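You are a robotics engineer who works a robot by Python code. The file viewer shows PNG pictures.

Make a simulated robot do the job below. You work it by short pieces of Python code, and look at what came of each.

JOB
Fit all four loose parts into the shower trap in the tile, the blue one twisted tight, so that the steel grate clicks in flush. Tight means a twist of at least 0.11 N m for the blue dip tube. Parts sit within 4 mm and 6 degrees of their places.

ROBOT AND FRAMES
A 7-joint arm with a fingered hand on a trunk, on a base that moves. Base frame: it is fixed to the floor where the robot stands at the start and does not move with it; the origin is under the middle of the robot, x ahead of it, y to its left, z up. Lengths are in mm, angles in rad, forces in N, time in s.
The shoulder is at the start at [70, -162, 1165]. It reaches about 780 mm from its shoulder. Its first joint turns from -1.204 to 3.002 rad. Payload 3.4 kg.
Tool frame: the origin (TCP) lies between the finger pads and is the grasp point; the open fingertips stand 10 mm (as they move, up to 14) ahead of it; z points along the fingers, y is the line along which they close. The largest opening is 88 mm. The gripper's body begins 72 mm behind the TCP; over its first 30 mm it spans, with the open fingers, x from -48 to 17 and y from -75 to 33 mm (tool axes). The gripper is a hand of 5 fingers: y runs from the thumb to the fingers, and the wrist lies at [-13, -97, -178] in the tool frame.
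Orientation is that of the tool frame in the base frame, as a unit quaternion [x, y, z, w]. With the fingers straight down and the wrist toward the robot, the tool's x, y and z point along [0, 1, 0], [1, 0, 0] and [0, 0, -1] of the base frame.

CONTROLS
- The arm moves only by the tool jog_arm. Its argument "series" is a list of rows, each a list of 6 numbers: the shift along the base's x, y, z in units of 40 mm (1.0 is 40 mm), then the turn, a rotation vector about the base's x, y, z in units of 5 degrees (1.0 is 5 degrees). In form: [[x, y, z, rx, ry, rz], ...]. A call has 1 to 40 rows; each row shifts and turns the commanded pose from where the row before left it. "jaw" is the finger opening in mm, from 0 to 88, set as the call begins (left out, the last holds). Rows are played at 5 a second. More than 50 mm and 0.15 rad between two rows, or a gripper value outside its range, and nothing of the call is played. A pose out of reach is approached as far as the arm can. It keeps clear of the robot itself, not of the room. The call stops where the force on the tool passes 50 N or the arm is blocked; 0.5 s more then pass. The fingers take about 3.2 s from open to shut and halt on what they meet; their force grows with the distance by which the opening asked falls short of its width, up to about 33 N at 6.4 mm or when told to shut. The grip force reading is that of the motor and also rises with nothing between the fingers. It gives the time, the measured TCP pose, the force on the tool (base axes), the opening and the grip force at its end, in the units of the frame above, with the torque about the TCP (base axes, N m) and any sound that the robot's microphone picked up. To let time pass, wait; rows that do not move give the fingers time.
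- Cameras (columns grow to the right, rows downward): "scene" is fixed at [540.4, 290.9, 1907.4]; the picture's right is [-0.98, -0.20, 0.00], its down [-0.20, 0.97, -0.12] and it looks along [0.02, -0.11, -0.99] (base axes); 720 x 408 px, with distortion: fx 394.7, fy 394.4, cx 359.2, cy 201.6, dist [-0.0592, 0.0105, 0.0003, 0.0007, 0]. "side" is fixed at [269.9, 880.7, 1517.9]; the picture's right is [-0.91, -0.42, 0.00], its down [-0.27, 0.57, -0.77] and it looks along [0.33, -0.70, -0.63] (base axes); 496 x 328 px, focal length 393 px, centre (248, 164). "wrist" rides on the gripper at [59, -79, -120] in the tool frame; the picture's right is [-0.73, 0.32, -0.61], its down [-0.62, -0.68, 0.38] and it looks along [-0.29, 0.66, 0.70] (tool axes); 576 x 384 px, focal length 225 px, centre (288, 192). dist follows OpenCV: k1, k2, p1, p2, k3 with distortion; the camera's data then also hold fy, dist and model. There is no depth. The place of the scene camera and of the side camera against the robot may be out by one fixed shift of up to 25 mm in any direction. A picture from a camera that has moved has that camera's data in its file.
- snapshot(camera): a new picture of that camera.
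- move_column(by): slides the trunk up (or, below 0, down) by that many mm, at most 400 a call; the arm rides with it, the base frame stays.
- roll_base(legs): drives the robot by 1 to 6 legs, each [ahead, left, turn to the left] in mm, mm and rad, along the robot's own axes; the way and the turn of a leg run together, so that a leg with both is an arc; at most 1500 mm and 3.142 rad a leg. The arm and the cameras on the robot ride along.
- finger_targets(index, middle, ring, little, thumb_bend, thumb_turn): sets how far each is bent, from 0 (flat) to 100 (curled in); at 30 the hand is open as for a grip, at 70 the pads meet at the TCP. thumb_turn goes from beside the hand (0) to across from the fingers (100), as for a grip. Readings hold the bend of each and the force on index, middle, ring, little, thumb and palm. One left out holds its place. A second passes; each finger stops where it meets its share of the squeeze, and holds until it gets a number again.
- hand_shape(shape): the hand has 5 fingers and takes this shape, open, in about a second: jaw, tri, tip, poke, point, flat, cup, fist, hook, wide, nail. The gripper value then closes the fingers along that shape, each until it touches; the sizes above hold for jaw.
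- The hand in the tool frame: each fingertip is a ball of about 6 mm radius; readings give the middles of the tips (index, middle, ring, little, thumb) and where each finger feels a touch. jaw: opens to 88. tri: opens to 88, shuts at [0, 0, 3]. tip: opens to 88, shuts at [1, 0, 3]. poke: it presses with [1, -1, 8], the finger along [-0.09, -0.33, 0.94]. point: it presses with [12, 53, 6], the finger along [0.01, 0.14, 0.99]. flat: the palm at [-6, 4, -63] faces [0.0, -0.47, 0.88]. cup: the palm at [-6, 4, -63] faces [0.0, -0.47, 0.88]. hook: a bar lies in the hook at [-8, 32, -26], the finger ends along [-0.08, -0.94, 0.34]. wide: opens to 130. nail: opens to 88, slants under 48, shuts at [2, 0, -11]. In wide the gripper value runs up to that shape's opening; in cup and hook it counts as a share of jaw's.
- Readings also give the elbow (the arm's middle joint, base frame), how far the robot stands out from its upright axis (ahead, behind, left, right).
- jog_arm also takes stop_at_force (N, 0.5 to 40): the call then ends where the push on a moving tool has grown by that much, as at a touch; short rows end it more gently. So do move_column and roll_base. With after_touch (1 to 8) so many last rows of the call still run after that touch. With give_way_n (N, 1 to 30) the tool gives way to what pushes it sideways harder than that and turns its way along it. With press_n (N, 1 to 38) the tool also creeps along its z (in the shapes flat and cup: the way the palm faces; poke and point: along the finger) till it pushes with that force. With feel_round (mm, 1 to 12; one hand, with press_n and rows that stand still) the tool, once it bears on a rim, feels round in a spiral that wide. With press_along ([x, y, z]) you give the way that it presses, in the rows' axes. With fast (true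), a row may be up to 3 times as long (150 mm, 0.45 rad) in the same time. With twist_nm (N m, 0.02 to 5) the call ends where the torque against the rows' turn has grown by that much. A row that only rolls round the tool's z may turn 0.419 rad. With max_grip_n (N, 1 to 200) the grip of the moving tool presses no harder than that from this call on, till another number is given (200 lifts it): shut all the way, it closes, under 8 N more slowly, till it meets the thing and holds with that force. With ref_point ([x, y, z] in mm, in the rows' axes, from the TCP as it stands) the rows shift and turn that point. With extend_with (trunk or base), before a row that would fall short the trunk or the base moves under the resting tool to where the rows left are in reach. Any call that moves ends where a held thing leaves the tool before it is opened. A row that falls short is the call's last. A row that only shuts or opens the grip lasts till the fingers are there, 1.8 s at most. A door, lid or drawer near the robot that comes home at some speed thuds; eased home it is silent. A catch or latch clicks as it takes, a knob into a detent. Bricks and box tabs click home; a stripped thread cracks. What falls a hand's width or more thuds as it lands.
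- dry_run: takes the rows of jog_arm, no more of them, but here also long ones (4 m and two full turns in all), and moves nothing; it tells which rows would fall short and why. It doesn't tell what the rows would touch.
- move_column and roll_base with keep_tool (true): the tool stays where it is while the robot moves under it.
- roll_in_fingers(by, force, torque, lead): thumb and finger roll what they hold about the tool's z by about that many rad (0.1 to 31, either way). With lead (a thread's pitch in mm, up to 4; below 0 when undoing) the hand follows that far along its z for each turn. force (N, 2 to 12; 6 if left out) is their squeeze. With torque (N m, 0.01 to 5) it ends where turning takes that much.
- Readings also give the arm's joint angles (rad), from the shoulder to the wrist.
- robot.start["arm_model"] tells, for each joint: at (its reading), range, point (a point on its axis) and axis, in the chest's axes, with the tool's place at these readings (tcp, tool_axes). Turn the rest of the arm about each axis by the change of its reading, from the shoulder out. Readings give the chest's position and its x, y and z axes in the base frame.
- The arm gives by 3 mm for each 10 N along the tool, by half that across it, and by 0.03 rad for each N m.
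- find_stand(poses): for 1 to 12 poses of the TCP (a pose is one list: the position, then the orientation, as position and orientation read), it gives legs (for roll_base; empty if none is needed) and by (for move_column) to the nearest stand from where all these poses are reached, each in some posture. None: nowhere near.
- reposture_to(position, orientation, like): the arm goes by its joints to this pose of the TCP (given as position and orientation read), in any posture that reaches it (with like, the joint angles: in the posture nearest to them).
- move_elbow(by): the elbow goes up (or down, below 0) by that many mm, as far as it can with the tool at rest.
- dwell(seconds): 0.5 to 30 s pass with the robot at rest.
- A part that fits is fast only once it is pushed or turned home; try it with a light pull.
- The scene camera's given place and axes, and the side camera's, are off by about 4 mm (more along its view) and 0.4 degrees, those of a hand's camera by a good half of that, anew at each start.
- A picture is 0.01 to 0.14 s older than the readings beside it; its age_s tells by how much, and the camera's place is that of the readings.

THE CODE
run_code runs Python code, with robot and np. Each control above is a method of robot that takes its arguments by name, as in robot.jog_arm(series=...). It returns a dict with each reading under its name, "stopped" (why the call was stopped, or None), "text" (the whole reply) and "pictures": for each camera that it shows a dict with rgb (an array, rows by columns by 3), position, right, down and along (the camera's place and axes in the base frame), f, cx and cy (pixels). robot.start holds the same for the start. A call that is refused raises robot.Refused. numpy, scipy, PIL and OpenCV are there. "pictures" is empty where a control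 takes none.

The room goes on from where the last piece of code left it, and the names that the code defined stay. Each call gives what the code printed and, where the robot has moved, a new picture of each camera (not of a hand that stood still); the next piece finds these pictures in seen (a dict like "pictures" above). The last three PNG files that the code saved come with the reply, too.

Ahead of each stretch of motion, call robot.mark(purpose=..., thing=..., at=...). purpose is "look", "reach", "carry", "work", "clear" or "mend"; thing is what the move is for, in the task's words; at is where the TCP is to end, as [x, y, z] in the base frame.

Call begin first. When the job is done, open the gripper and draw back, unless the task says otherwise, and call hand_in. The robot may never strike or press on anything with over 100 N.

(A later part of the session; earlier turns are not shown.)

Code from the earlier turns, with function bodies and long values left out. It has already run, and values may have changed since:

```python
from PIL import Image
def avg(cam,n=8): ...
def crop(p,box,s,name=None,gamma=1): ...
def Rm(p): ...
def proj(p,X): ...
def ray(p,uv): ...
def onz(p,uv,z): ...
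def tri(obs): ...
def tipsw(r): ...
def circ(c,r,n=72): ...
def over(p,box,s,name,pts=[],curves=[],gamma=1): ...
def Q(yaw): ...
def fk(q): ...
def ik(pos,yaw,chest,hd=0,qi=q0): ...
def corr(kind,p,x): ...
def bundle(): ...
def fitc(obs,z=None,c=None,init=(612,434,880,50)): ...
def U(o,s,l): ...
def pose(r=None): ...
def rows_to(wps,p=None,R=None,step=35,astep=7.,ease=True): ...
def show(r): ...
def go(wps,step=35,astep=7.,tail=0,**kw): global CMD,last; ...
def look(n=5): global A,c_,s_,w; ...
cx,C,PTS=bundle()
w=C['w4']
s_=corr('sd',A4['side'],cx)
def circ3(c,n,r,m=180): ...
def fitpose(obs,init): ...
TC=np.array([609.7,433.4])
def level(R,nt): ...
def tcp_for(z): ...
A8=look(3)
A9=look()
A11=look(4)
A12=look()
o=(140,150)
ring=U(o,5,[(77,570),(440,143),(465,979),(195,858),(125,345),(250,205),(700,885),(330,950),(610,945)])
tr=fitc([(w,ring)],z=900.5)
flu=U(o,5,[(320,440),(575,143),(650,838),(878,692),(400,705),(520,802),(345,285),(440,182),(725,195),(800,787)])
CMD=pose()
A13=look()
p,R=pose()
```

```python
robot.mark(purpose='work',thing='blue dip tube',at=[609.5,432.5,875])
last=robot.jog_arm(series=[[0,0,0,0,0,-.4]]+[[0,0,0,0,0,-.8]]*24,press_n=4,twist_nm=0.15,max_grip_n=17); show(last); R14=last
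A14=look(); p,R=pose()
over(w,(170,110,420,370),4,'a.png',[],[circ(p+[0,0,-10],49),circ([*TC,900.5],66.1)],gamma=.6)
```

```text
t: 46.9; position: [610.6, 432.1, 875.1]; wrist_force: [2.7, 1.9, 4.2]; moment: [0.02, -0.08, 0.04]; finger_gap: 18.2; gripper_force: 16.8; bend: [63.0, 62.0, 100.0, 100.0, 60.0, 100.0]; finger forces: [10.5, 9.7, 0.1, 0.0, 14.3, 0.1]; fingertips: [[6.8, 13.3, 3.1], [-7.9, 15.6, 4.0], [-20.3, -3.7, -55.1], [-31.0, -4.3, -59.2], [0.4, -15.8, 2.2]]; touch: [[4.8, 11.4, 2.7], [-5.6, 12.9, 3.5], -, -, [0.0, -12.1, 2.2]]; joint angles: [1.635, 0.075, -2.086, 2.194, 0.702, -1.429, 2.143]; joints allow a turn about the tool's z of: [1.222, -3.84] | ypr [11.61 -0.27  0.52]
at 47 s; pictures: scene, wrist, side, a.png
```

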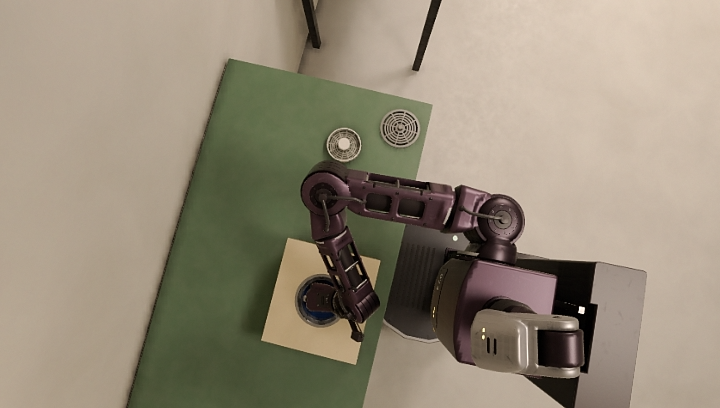

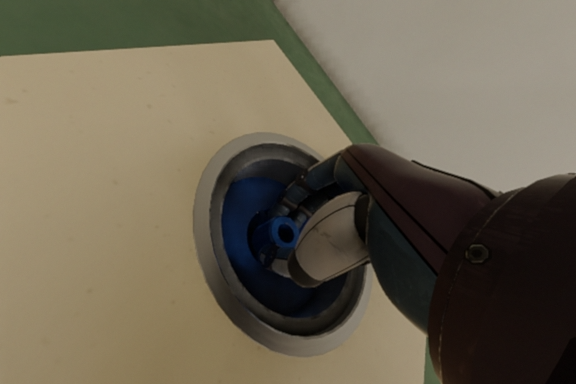

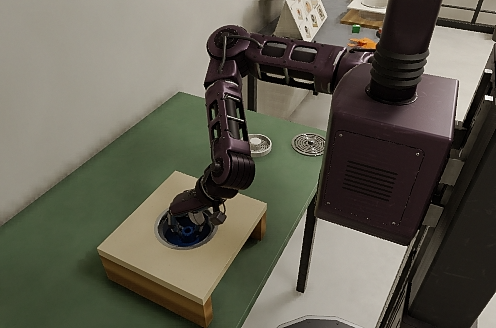

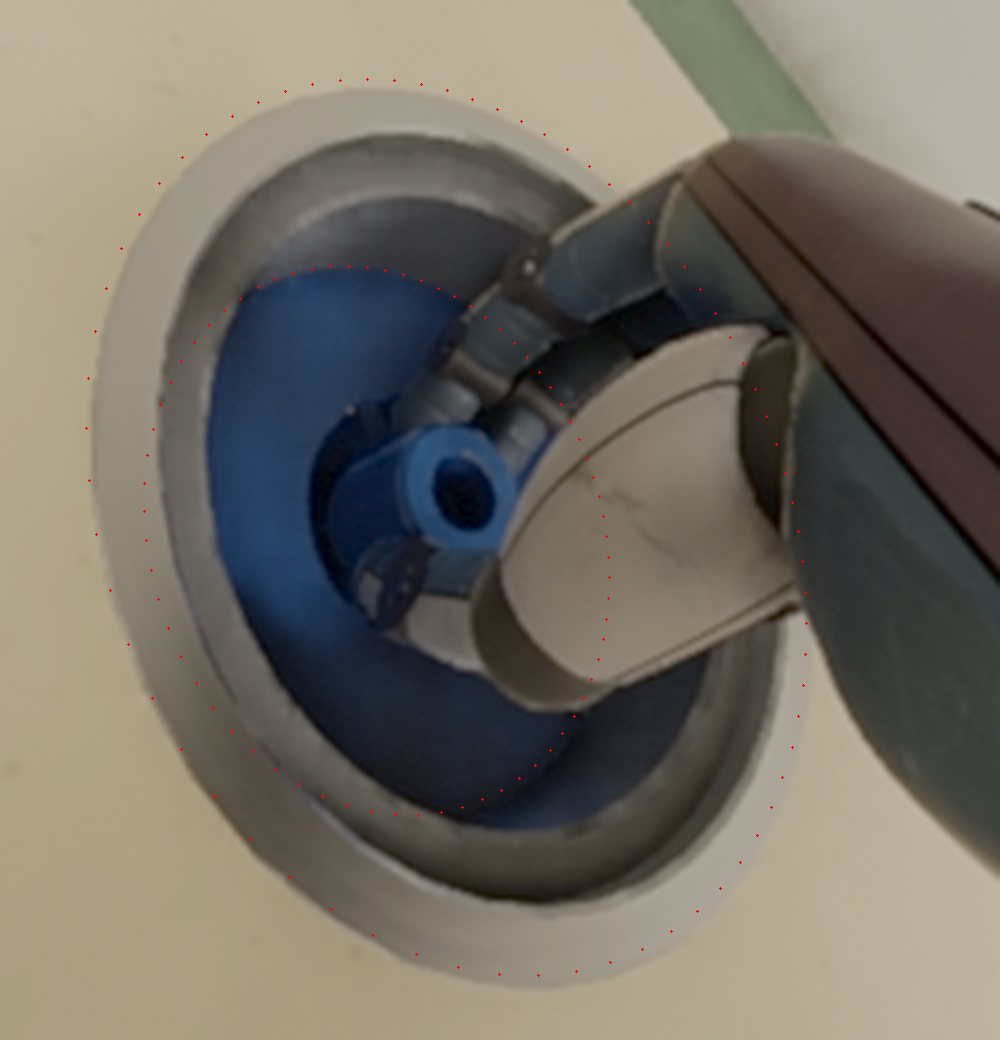

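```python
print(last['text'])
print(robot.dry_run(series=[[0,0,0,0,0,-1]]*16)['text'])
over(s_,(135,160,245,260),10,'b.png',[],[circ(p+[0,0,-10],49),circ([*TC,900.5],66.1)],gamma=.6)
```

```text
t: 46.9
position: [610.6, 432.1, 875.1]
orientation: [0.632, 0.775, 0.005, -0.001]
wrist_force: [2.7, 1.9, 4.2]
moment: [0.02, -0.08, 0.04]
finger_gap: 18.2
gripper_force: 16.8
shape: tri
bend: [63.0, 62.0, 100.0, 100.0, 60.0, 100.0]
finger forces: [10.5, 9.7, 0.1, 0.0, 14.3, 0.1]
fingertips: [[6.8, 13.3, 3.1], [-7.9, 15.6, 4.0], [-20.3, -3.7, -55.1], [-31.0, -4.3, -59.2], [0.4, -15.8, 2.2]]
touch: [[4.8, 11.4, 2.7], [-5.6, 12.9, 3.5], -, -, [0.0, -12.1, 2.2]]
joint angles: [1.635, 0.075, -2.086, 2.194, 0.702, -1.429, 2.143]
elbow: [618.9, 194.5, 1171.7]
joints allow a turn about the tool's z of: [1.222, -3.84]
trunk travel left (down, up): [-653.0, 287.0]
robot x, y, heading: [241.6, 354.4, -0.002]
stands out: [445.0, 261.0, 261.0, 261.0]
chest position: [242.8, 351.0, 1165.4]
chest axes: [[1.0, -0.0017, -0.001], [0.0017, 1.0, 0.0007], [0.001, -0.0007, 1.0]]
would fall short: row 16 (row 16: the arm would meet the robot's body; short by 0.0 mm and 0.087 rad; another posture of the arm reaches the last pose; with extend_with the robot looks for a place from which the rows are in reach)
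fingertips at the last pose, as now bent (base frame): [[620.0, 423.0, 870.0], [607.0, 414.0, 870.0], [588.0, 428.0, 928.0], [578.0, 425.0, 932.0], [603.0, 446.0, 871.0]]
at 47 s; pictures: scene, wrist, side, b.png
```

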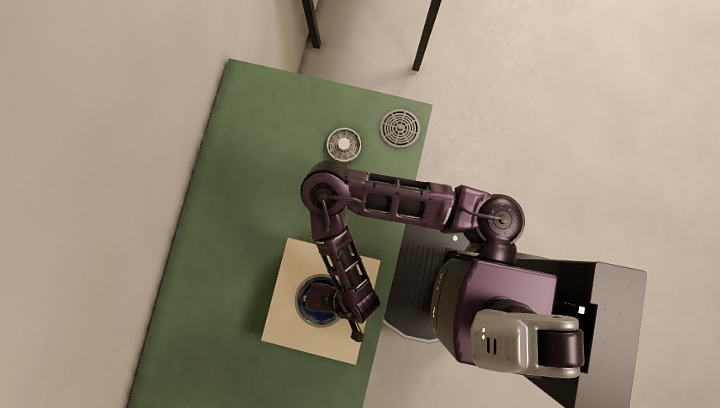

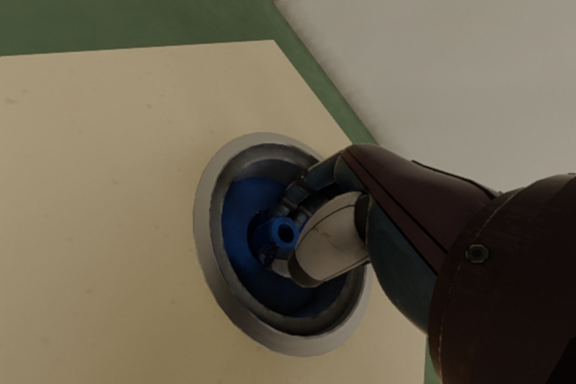

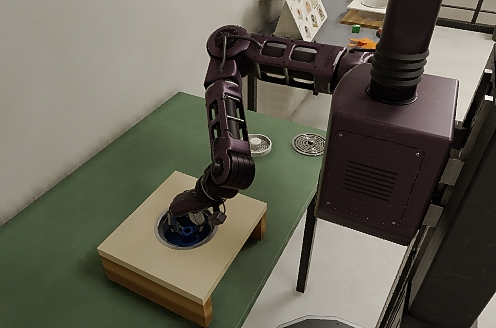

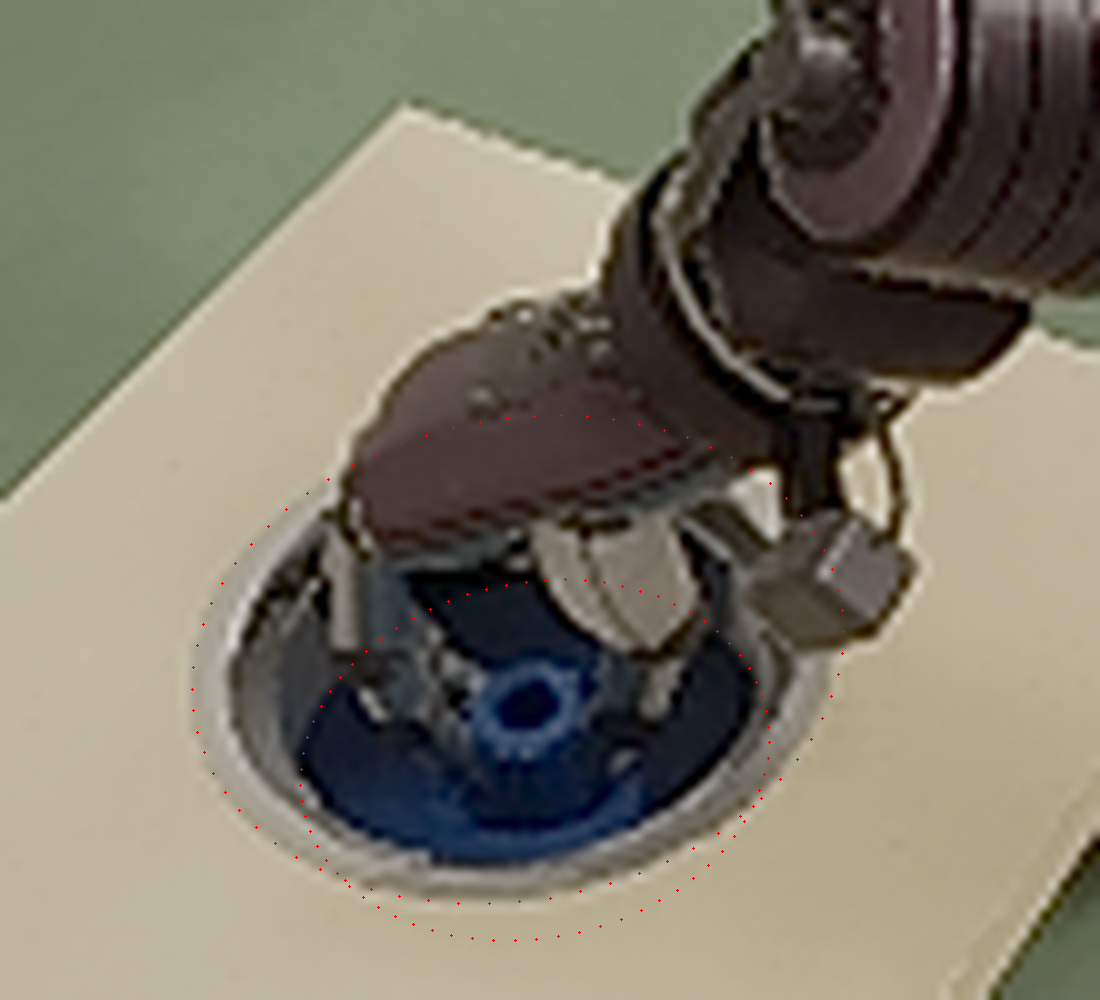

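```python
last=robot.jog_arm(series=[[0,0,0,0,0,-.7]]*12,press_n=4,twist_nm=0.13); show(last); R15=last
A15=look(); p,R=pose()
over(w,(170,110,420,370),4,'a.png',[],[circ(p+[0,0,-10],49),circ([*TC,900.5],66.1)],gamma=.5)
```

```text
t: 49.7; position: [610.2, 432.5, 875.0]; wrist_force: [3.8, -1.1, 3.4]; moment: [-0.02, -0.04, 0.03]; finger_gap: 18.2; gripper_force: 17.1; bend: [63.0, 62.0, 100.0, 100.0, 60.0, 100.0]; finger forces: [10.6, 9.3, 0.0, 0.0, 14.3, 0.0]; fingertips: [[7.0, 14.0, 3.2], [-7.9, 15.6, 4.0], [-20.3, -3.7, -55.1], [-31.0, -4.3, -59.2], [0.4, -14.2, 2.1]]; touch: [[5.8, 11.1, 3.0], [-5.6, 12.7, 3.1], -, -, [0.2, -12.1, 1.8]]; joint angles: [1.843, -0.265, -2.201, 1.963, 1.283, -1.431, 2.801]; joints allow a turn about the tool's z of: [0.524, -4.712] | ypr [-30.35  -0.61   0.09]
at 50 s; pictures: scene, wrist, side, a.png
```

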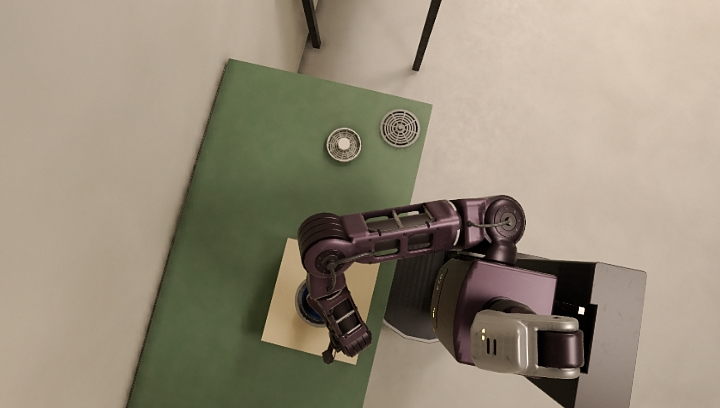

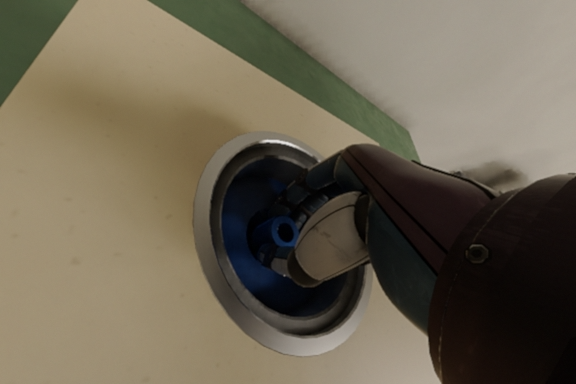

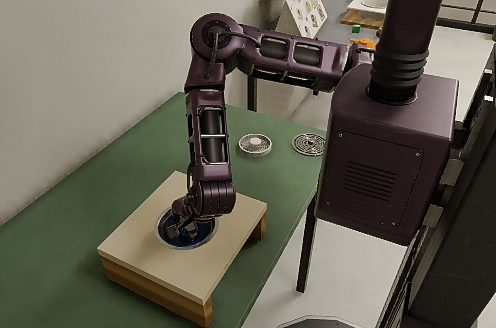

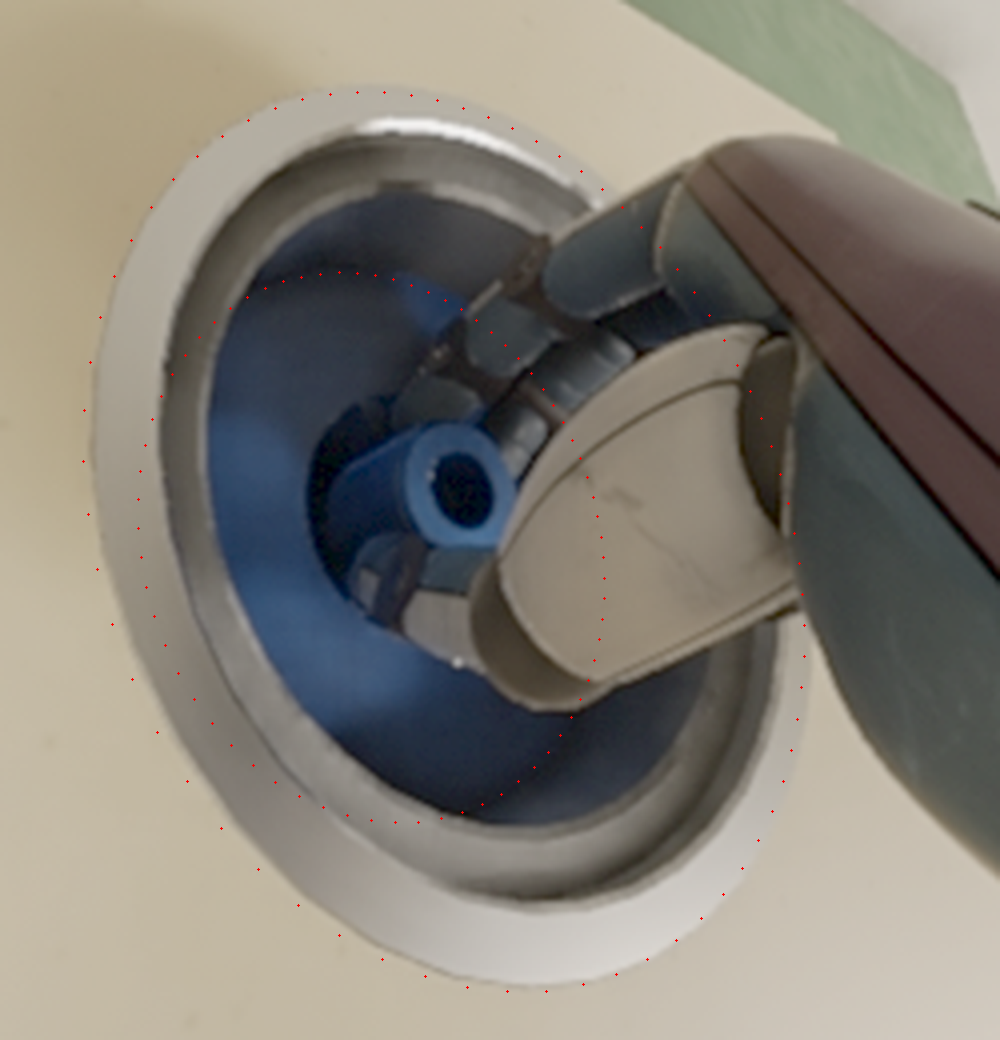

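```python
ims=[crop(a['wrist'],(240,200,310,270),7,None,.42) for a in (A11,A12,A13,A14,A15)]+[crop(avg('wrist',20),(240,200,310,270),7,None,.33)]
M=Image.new('RGB',(1470,980))
for i,im in enumerate(ims): M.paste(im,(490*(i%3),490*(i//3)))
M.save('a.png')
```

```text
at 50 s; pictures: a.png
```

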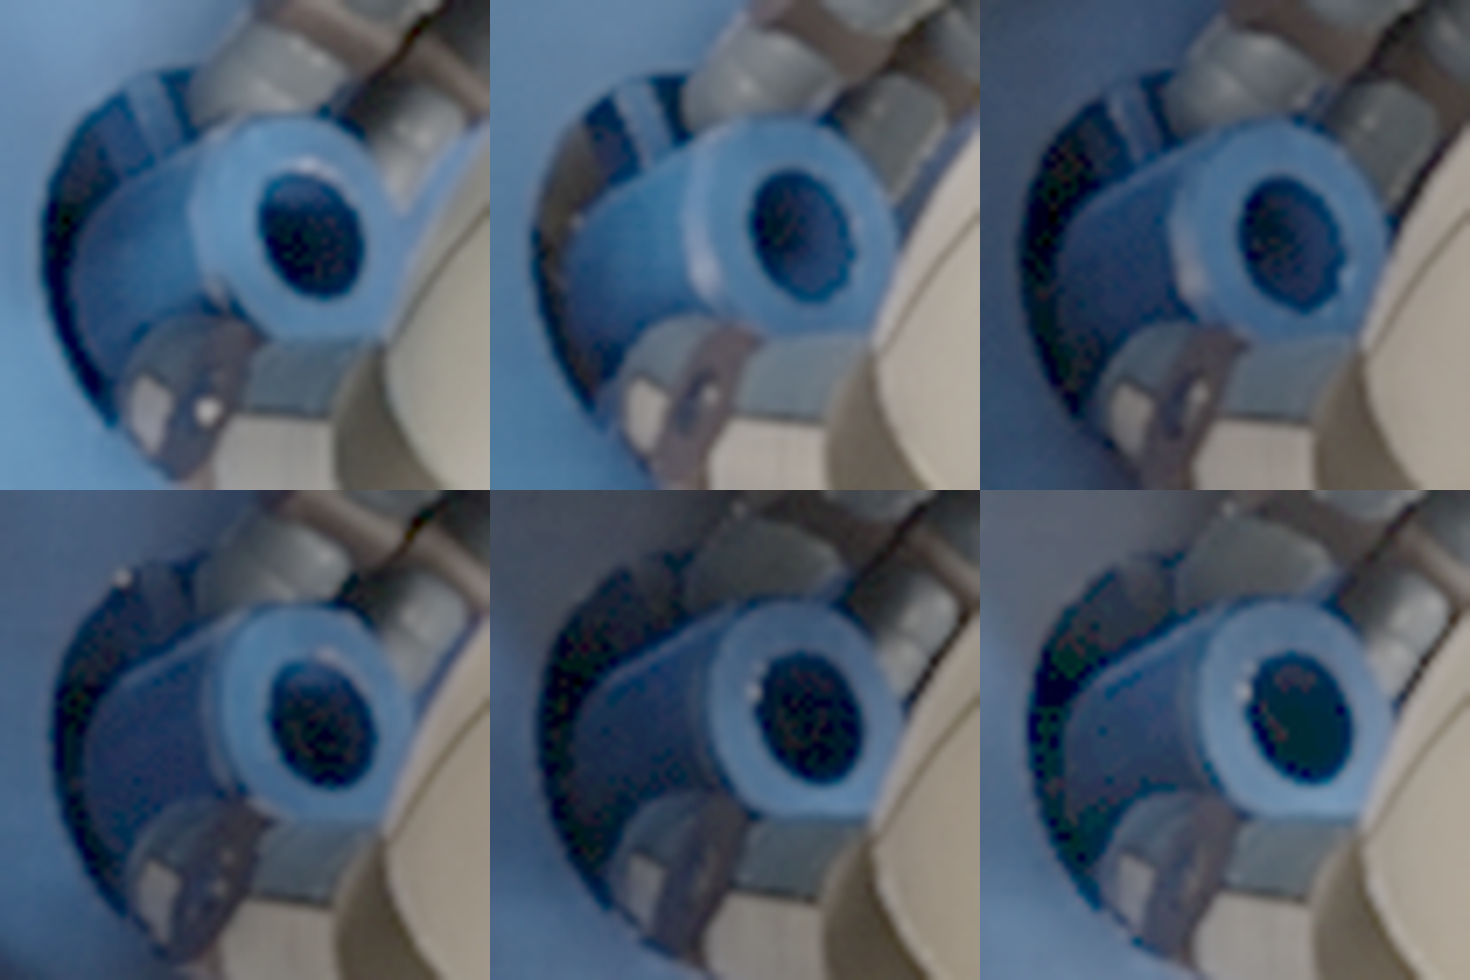

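```python
robot.mark(purpose='work',thing='blue dip tube',at=[610.3,432.5,875])
last=robot.jog_arm(series=[[0,0,1/40,0,0,0],[0]*6,[0]*6],jaw=33); show(last)
CMD=pose()
rows,_=rows_to([([610.2,432.5,878],-20),([610.2,432.5,878],115),([610.2,432.5,875.5],125)],astep=8)
print(robot.dry_run(series=rows)['text'])
assert max(last['finger forces'])<1
go([([610.2,432.5,878],-20),([610.2,432.5,878],115),([610.2,432.5,875.5],125)],astep=8); R16=last
A16=look(); p,R=pose()
over(w,(170,110,420,370),4,'a.png',[],[circ(p+[0,0,3.5],13),circ([*TC,900.5],66.1)],gamma=.5)
```

```text
t: 50.7; position: [610.0, 433.1, 876.0]; wrist_force: [1.3, 0.2, 3.0]; mean force: [1.49, -0.15, 2.17]; moment: [0.02, 0.01, -0.05]; finger_gap: 31.5; gripper_force: 0.1; bend: [57.0, 56.0, 98.0, 99.0, 56.0, 100.0]; finger forces: [1.7, 1.4, 0.0, 0.1, 4.0, 0.1]; fingertips: [[7.0, 20.8, 3.2], [-8.2, 22.5, 2.3], [-21.0, -4.9, -49.7], [-30.4, -5.9, -54.6], [0.8, -18.0, 1.3]]; touch: [[11.4, 20.6, 9.3], [-10.7, 20.3, 8.6], -, -, [3.8, -20.1, 8.9]]; joint angles: [1.855, -0.274, -2.208, 1.965, 1.295, -1.414, 2.805]; joints allow a turn about the tool's z of: [0.524, -4.712] | ypr [-30.25  -0.3    0.17]
every row is in reach
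fingertips at the last pose, as now bent (base frame): [[592.0, 444.0, 870.0], [603.0, 454.0, 870.0], [629.0, 440.0, 923.0], [638.0, 445.0, 928.0], [619.0, 416.0, 872.0]]
Traceback (most recent call last):
  File "code33", line 7, in <module>
    assert max(last['finger forces'])<1
           ^^^^^^^^^^^^^^^^^^^^^^^^^^^^
AssertionError
at 51 s; pictures: scene, wrist, side
```

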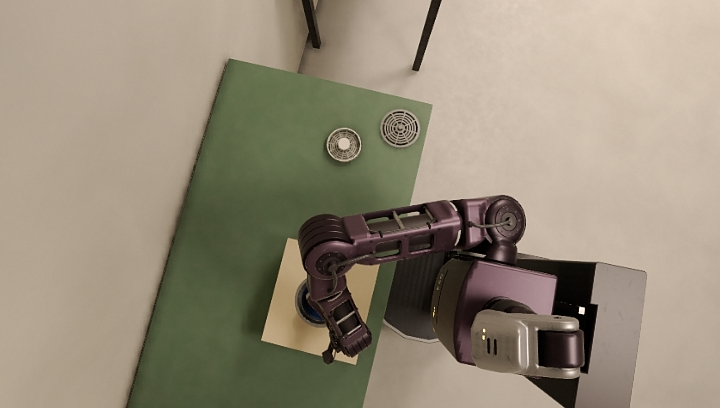

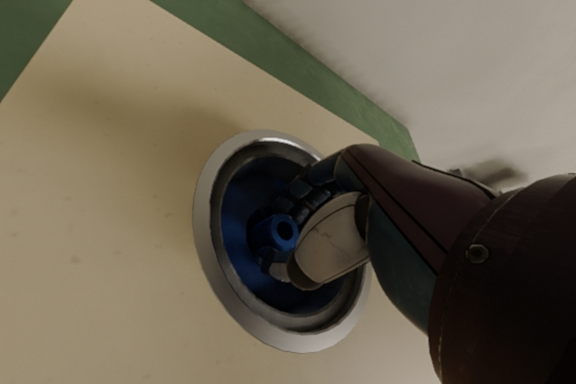

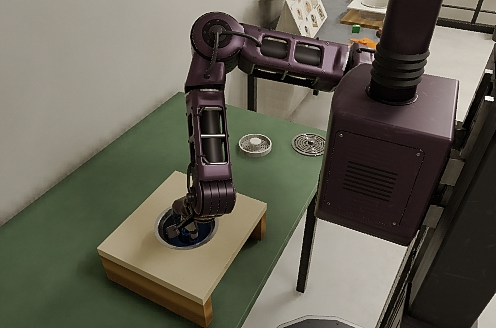

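```python
w8=corr('w',A8['wrist'],cx); s9=corr('sd',A9['side'],cx)
o=(130,140)
t8=fitc([(w8,U(o,5,[(173,500),(470,135),(625,1062),(912,770),(395,975),(210,315),(300,195),(650,190),(840,945),(215,720)]))],z=900.5); print(t8)
c8=t8[0][:2]
print('bore top',fitc([(w8,U(o,5,[(292,500),(500,253),(340,735),(590,907),(815,745),(650,300),(325,340)]))],c=c8))
print('junction',fitc([(w8,U(o,5,[(345,335),(440,323),(590,900),(690,800)])),],c=c8))
print('ledge edge',fitc([(w8,U(o,5,[(330,385),(430,362),(580,430),(665,540),(510,885),(620,820),(675,720)])),],c=c8))
over(w8,(160,160,320,360),6,'a.png',[],[circ([*c8,863],50.5),circ([*c8,863],44)],gamma=.5)
over(s9,(145,190,230,260),12,'b.png',[],[circ([*TC,863],50.5),circ([*TC,863],44)],gamma=.5)
crop(A12['side'],(150,185,225,255),14,'c.png',.5)
```

```text
(array([611.58, 432.17, 900.5 ,  66.3 ]), 0.11)
bore top (array([611.58, 432.17, 892.51,  50.07]), 0.71)
junction (array([611.58, 432.17, 867.64,  48.67]), 0.4)
ledge edge (array([611.58, 432.17, 862.46,  43.14]), 0.78)
at 51 s; pictures: a.png, b.png, c.png
```

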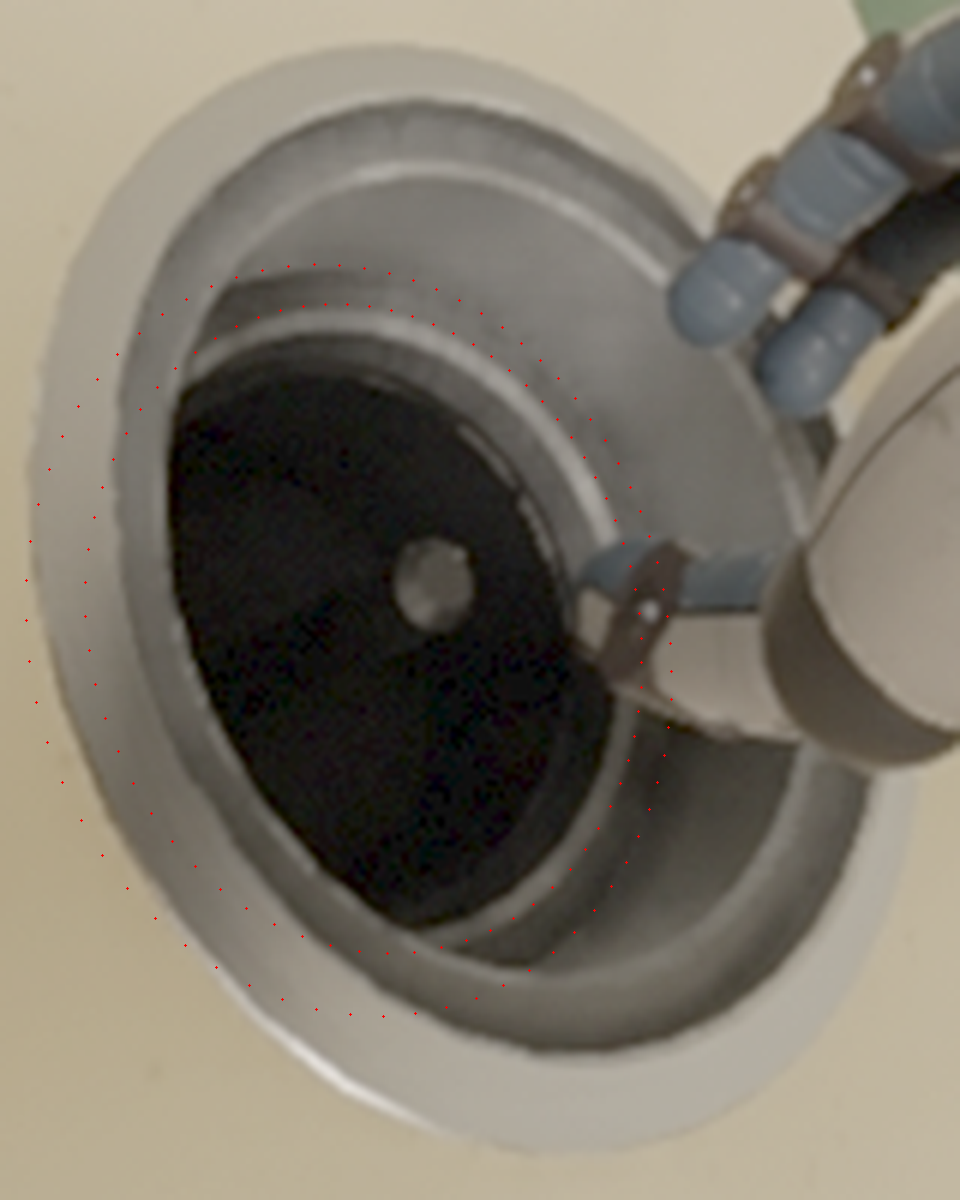

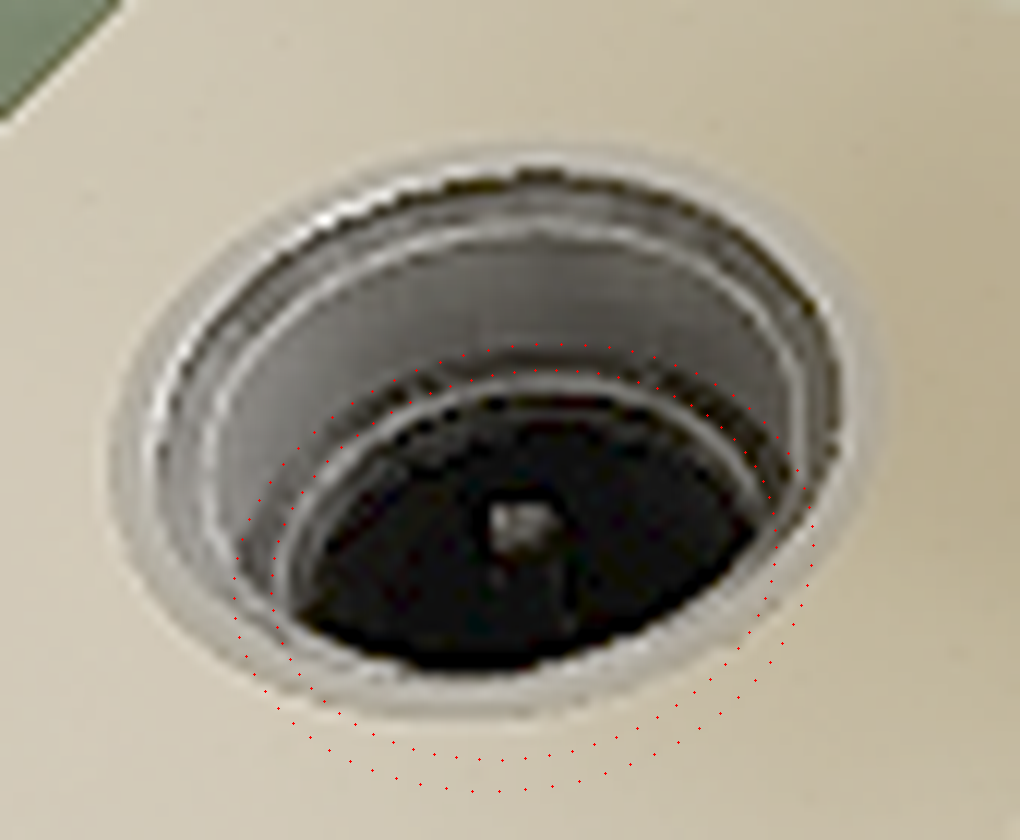

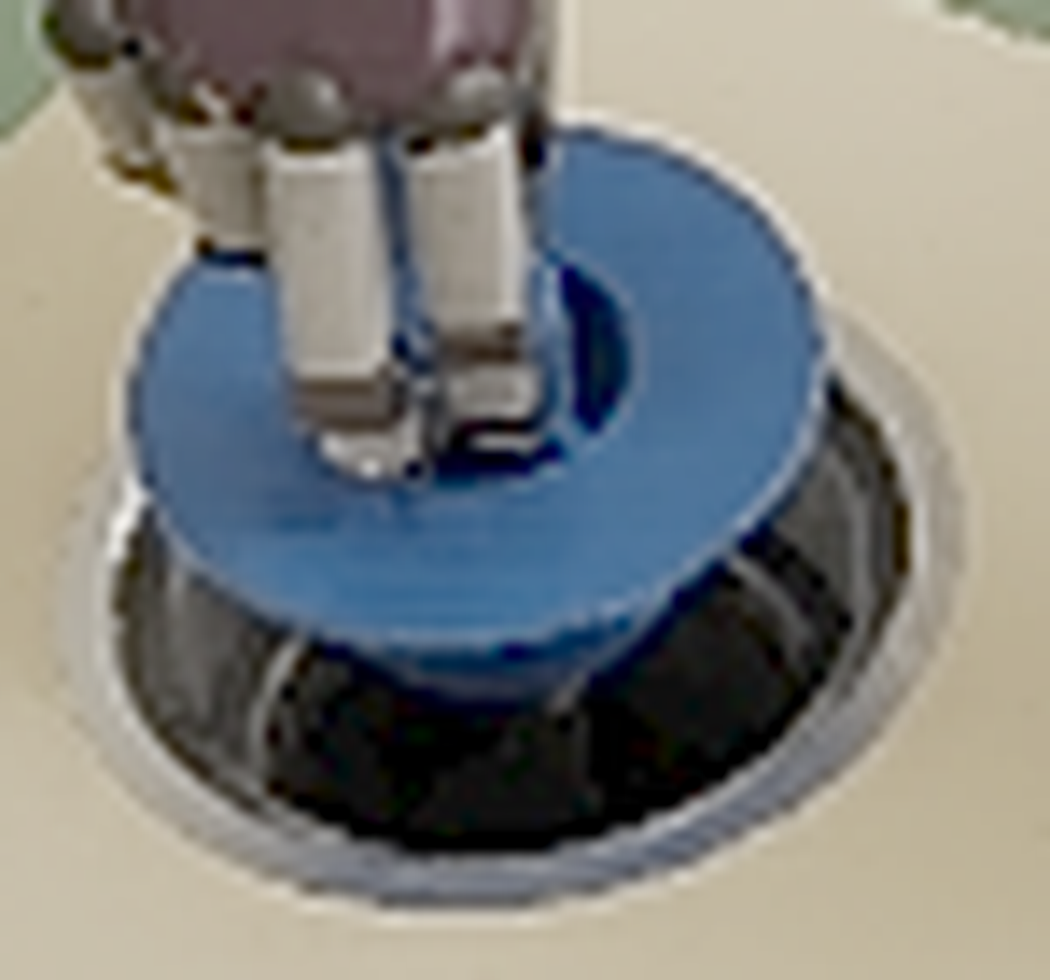

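```python
CMD=pose()
last=robot.jog_arm(series=[[0,0,4.5/40,0,0,0],[0,0,0,0,0,.6]]+[[0,0,0,0,0,1.65]]*18+[[0,0,-2/40,0,0,.8]],jaw=35); show(last); R16=last
A16=look(); p,R=pose()
over(w,(170,110,420,370),4,'a.png',[],[circ([*p[:2],880],13),circ([*TC,900.5],66.1)],gamma=.5)
```

```text
t: 55.3; position: [609.3, 431.5, 876.5]; wrist_force: [0.6, -1.1, 0.6]; moment: [-0.05, -0.04, -0.01]; finger_gap: 35.5; gripper_force: 0.0; bend: [54.0, 54.0, 95.0, 96.0, 52.0, 100.0]; finger forces: [0.0, 0.4, 0.0, 0.0, 0.0, 0.0]; fingertips: [[6.1, 24.4, 2.8], [-7.1, 23.2, 4.1], [-20.6, -5.5, -47.2], [-31.5, -6.8, -51.4], [-0.3, -25.4, 3.2]]; touch: [-, [-11.0, 21.4, 10.1], -, -, -]; joint angles: [1.871, 0.079, -2.403, 1.712, -0.234, 0.534, 1.459]; joints allow a turn about the tool's z of: [3.142, -1.745] | ypr [125.53   0.4   -0.25]
at 55 s; pictures: scene, wrist, side, a.png
```

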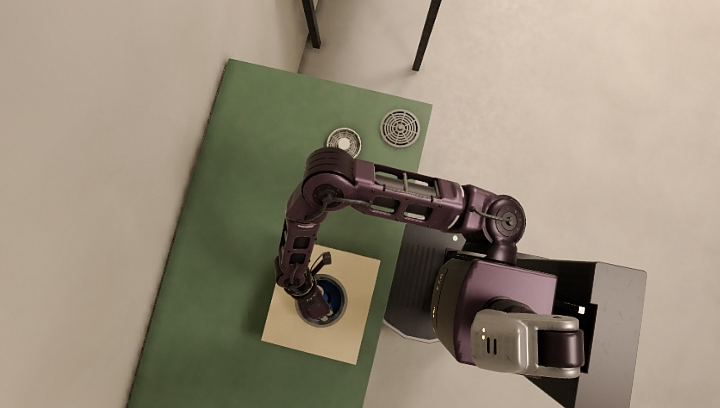

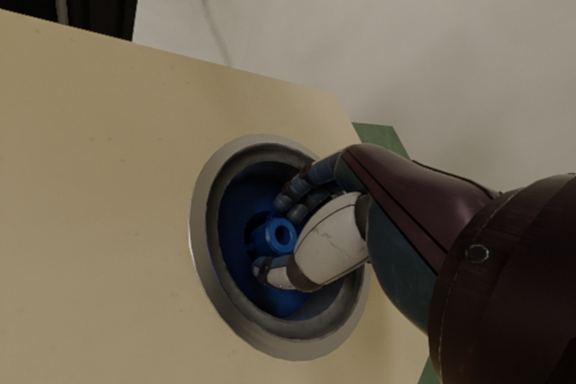

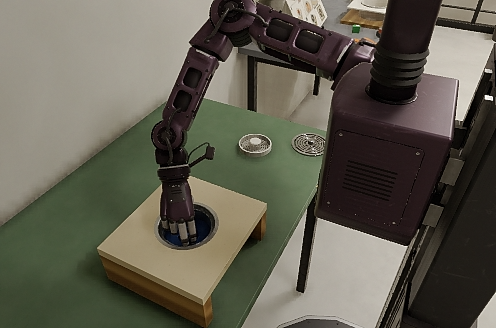

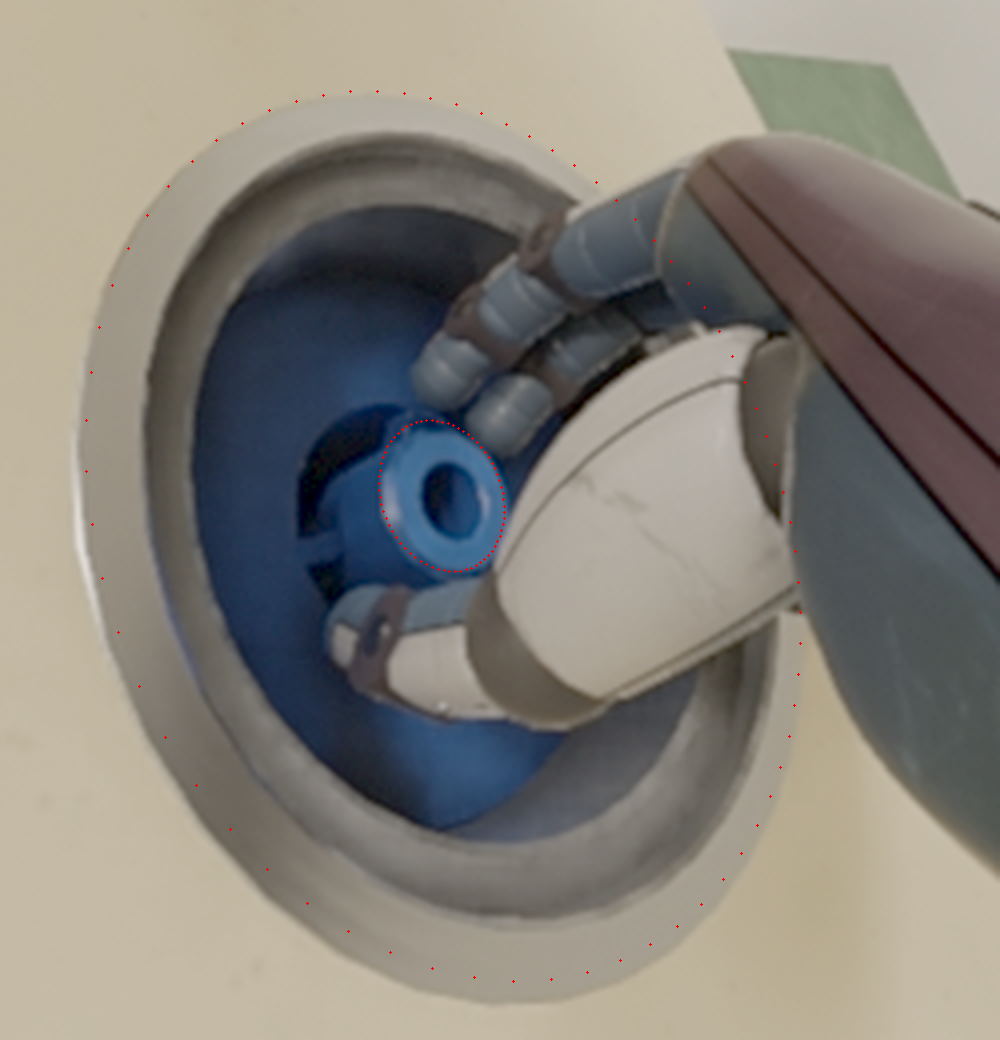

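```python
last=robot.jog_arm(series=[[0,0,.6/40,0,0,0],[0]*6],jaw=0,max_grip_n=17); show(last)
last=robot.jog_arm(series=[[0,0,0,0,0,-.4]]+[[0,0,0,0,0,-.9]]*31,press_n=4,twist_nm=0.15); show(last); R17=last
A17=look(); p,R=pose()
over(w,(170,110,420,370),4,'a.png',[],[circ([*p[:2],880],13),circ([*TC,900.5],66.1)],gamma=.5)
```

```text
t: 57.2; position: [608.6, 432.8, 877.6]; wrist_force: [-0.3, -0.8, 1.0]; moment: [0.04, 0.0, -0.03]; finger_gap: 16.2; gripper_force: 11.9; bend: [64.0, 63.0, 99.0, 100.0, 60.0, 100.0]; finger forces: [4.8, 6.8, 0.0, 0.1, 11.6, 0.1]; fingertips: [[7.8, 12.1, 2.8], [-7.2, 13.5, 4.4], [-21.5, -5.7, -51.1], [-29.5, -7.6, -57.8], [0.5, -18.2, 4.0]]; touch: [[5.6, 9.0, 3.4], [-6.6, 10.2, 4.2], -, -, [0.4, -14.4, 3.3]]; joint angles: [1.874, 0.079, -2.403, 1.716, -0.23, 0.531, 1.459]; joints allow a turn about the tool's z of: [3.142, -1.745] | ypr [125.28   0.33  -0.1 ]
t: 60.4; position: [609.0, 433.2, 876.1]; wrist_force: [-0.3, -0.3, 1.7]; moment: [0.01, 0.03, 0.17]; finger_gap: 14.3; gripper_force: 16.7; bend: [66.0, 63.0, 100.0, 100.0, 60.0, 100.0]; finger forces: [10.5, 8.8, 0.0, 0.0, 17.6, 0.0]; fingertips: [[7.7, 10.2, 3.3], [-7.7, 13.7, 4.4], [-22.0, -3.7, -55.3], [-31.1, -5.3, -59.0], [-3.5, -16.7, 2.0]]; touch: [[6.7, 9.1, 2.8], [-6.7, 10.7, 3.1], -, -, [-1.5, -12.8, 1.6]]; joint angles: [1.96, 0.099, -2.484, 2.058, 0.08, -0.218, 1.791]; joints allow a turn about the tool's z of: [2.443, -2.793]; stopped in row 12: the torque grew by the amount asked; the commanded pose is now the measured one | ypr [80.02  0.07  0.47]
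at 60 s; pictures: scene, wrist, side, a.png
```

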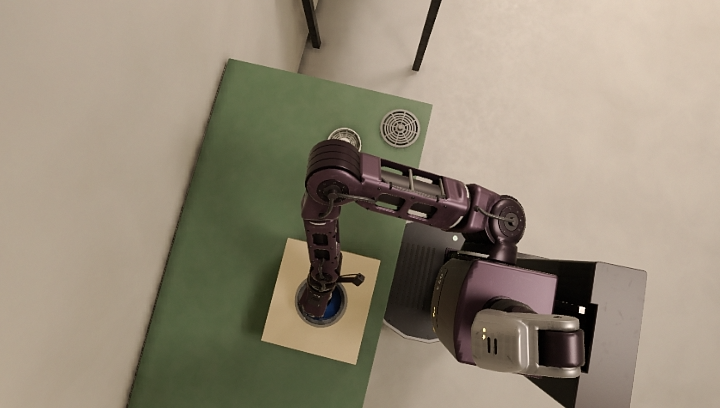

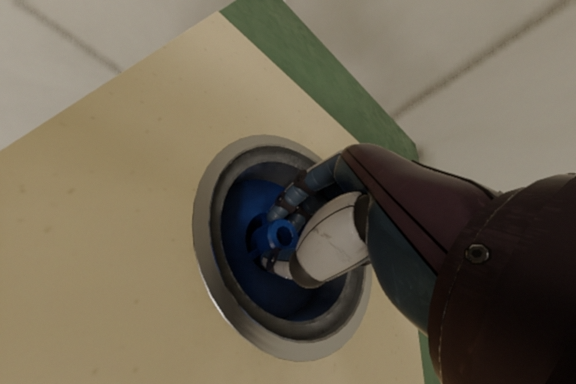

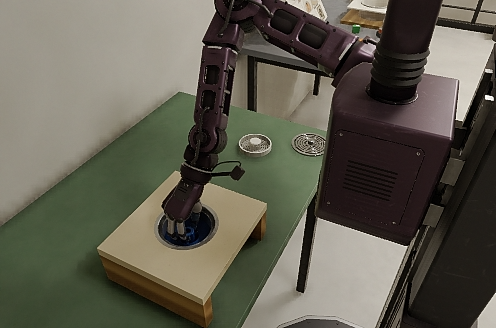

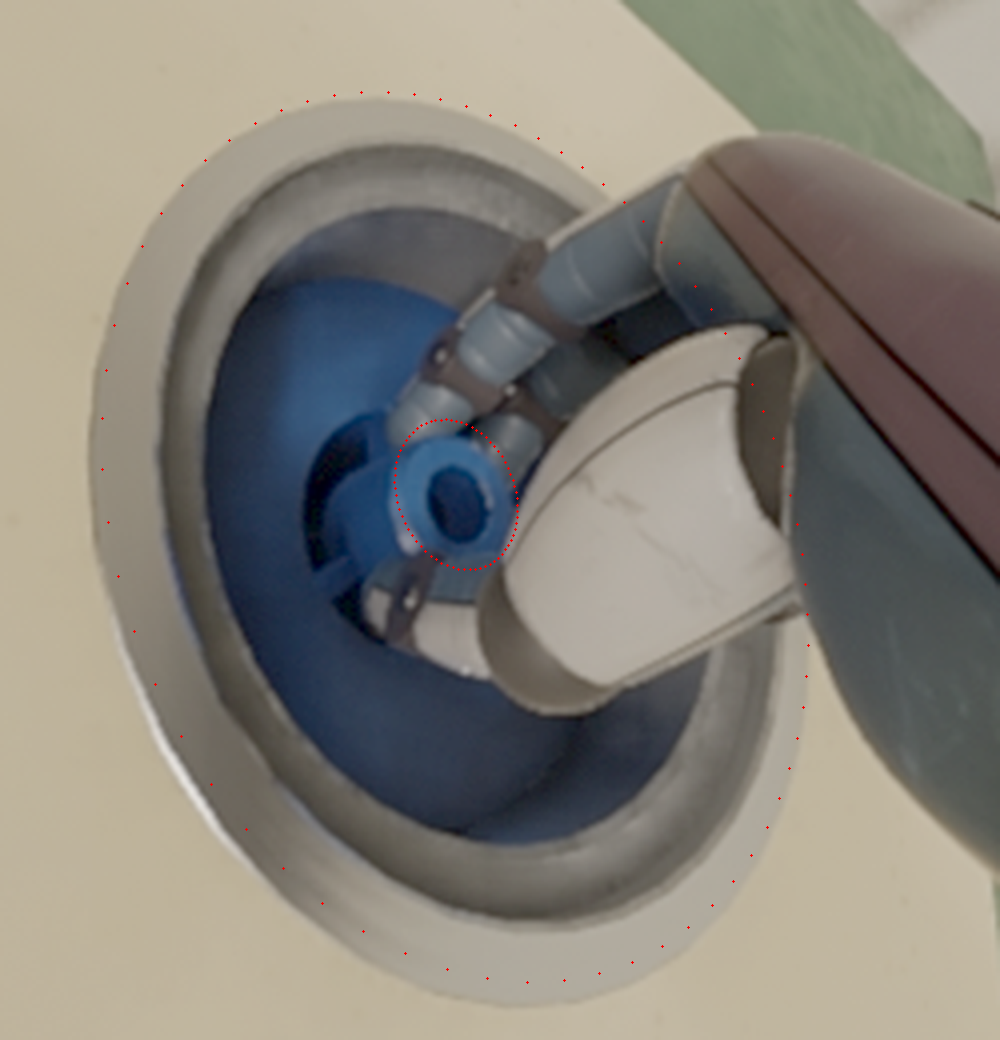

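```python
last=robot.dwell(seconds=0.5); show(last)
last=robot.jog_arm(series=[[0,0,1/40,0,0,0]]*4,stop_at_force=3.5); show(last); R18=last
A18=look(); p,R=pose()
over(w,(170,110,420,370),4,'a.png',[],[circ([*p[:2],880],13),circ([*TC,900.5],66.1)],gamma=.5)
```

```text
t: 60.9; position: [609.0, 433.4, 876.1]; wrist_force: [-0.5, 0.3, 0.7]; mean force: [-1.07, -0.75, 1.52]; moment: [0.0, 0.02, 0.21]; finger_gap: 14.8; gripper_force: 16.6; bend: [66.0, 63.0, 100.0, 100.0, 60.0, 100.0]; finger forces: [11.9, 9.2, 0.1, 0.0, 17.9, 0.0]; fingertips: [[7.2, 10.4, 3.1], [-7.7, 13.7, 4.4], [-22.0, -3.7, -55.3], [-31.1, -5.3, -59.0], [-2.3, -17.4, 2.6]]; touch: [[5.6, 9.0, 2.6], [-6.8, 11.0, 4.1], -, -, [-2.4, -13.3, 2.5]]; joint angles: [1.96, 0.099, -2.484, 2.056, 0.08, -0.218, 1.791] | ypr [80.02  0.07  0.47]
t: 62.5; position: [609.2, 433.4, 876.5]; wrist_force: [1.5, 0.6, 0.4]; moment: [0.01, 0.0, 0.2]; finger_gap: 14.9; gripper_force: 17.1; bend: [65.0, 63.0, 100.0, 100.0, 60.0, 100.0]; finger forces: [10.9, 9.0, 0.0, 0.1, 16.0, 0.0]; fingertips: [[7.2, 10.4, 3.1], [-7.7, 13.7, 4.4], [-22.0, -3.7, -55.3], [-31.1, -5.3, -59.0], [0.5, -17.1, 1.7]]; touch: [[5.1, 8.7, 2.9], [-7.2, 11.7, 4.1], -, -, [-0.7, -13.3, 2.8]]; joint angles: [1.962, 0.101, -2.484, 2.054, 0.08, -0.209, 1.785]; joints allow a turn about the tool's z of: [2.443, -2.443]; stopped in row 4: the force on the tool changed by as much as was asked; the commanded pose now lies on the row's line, as far along as the tool got | ypr [80.36  0.31  0.37]
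at 62 s; pictures: scene, wrist, side, a.png
```

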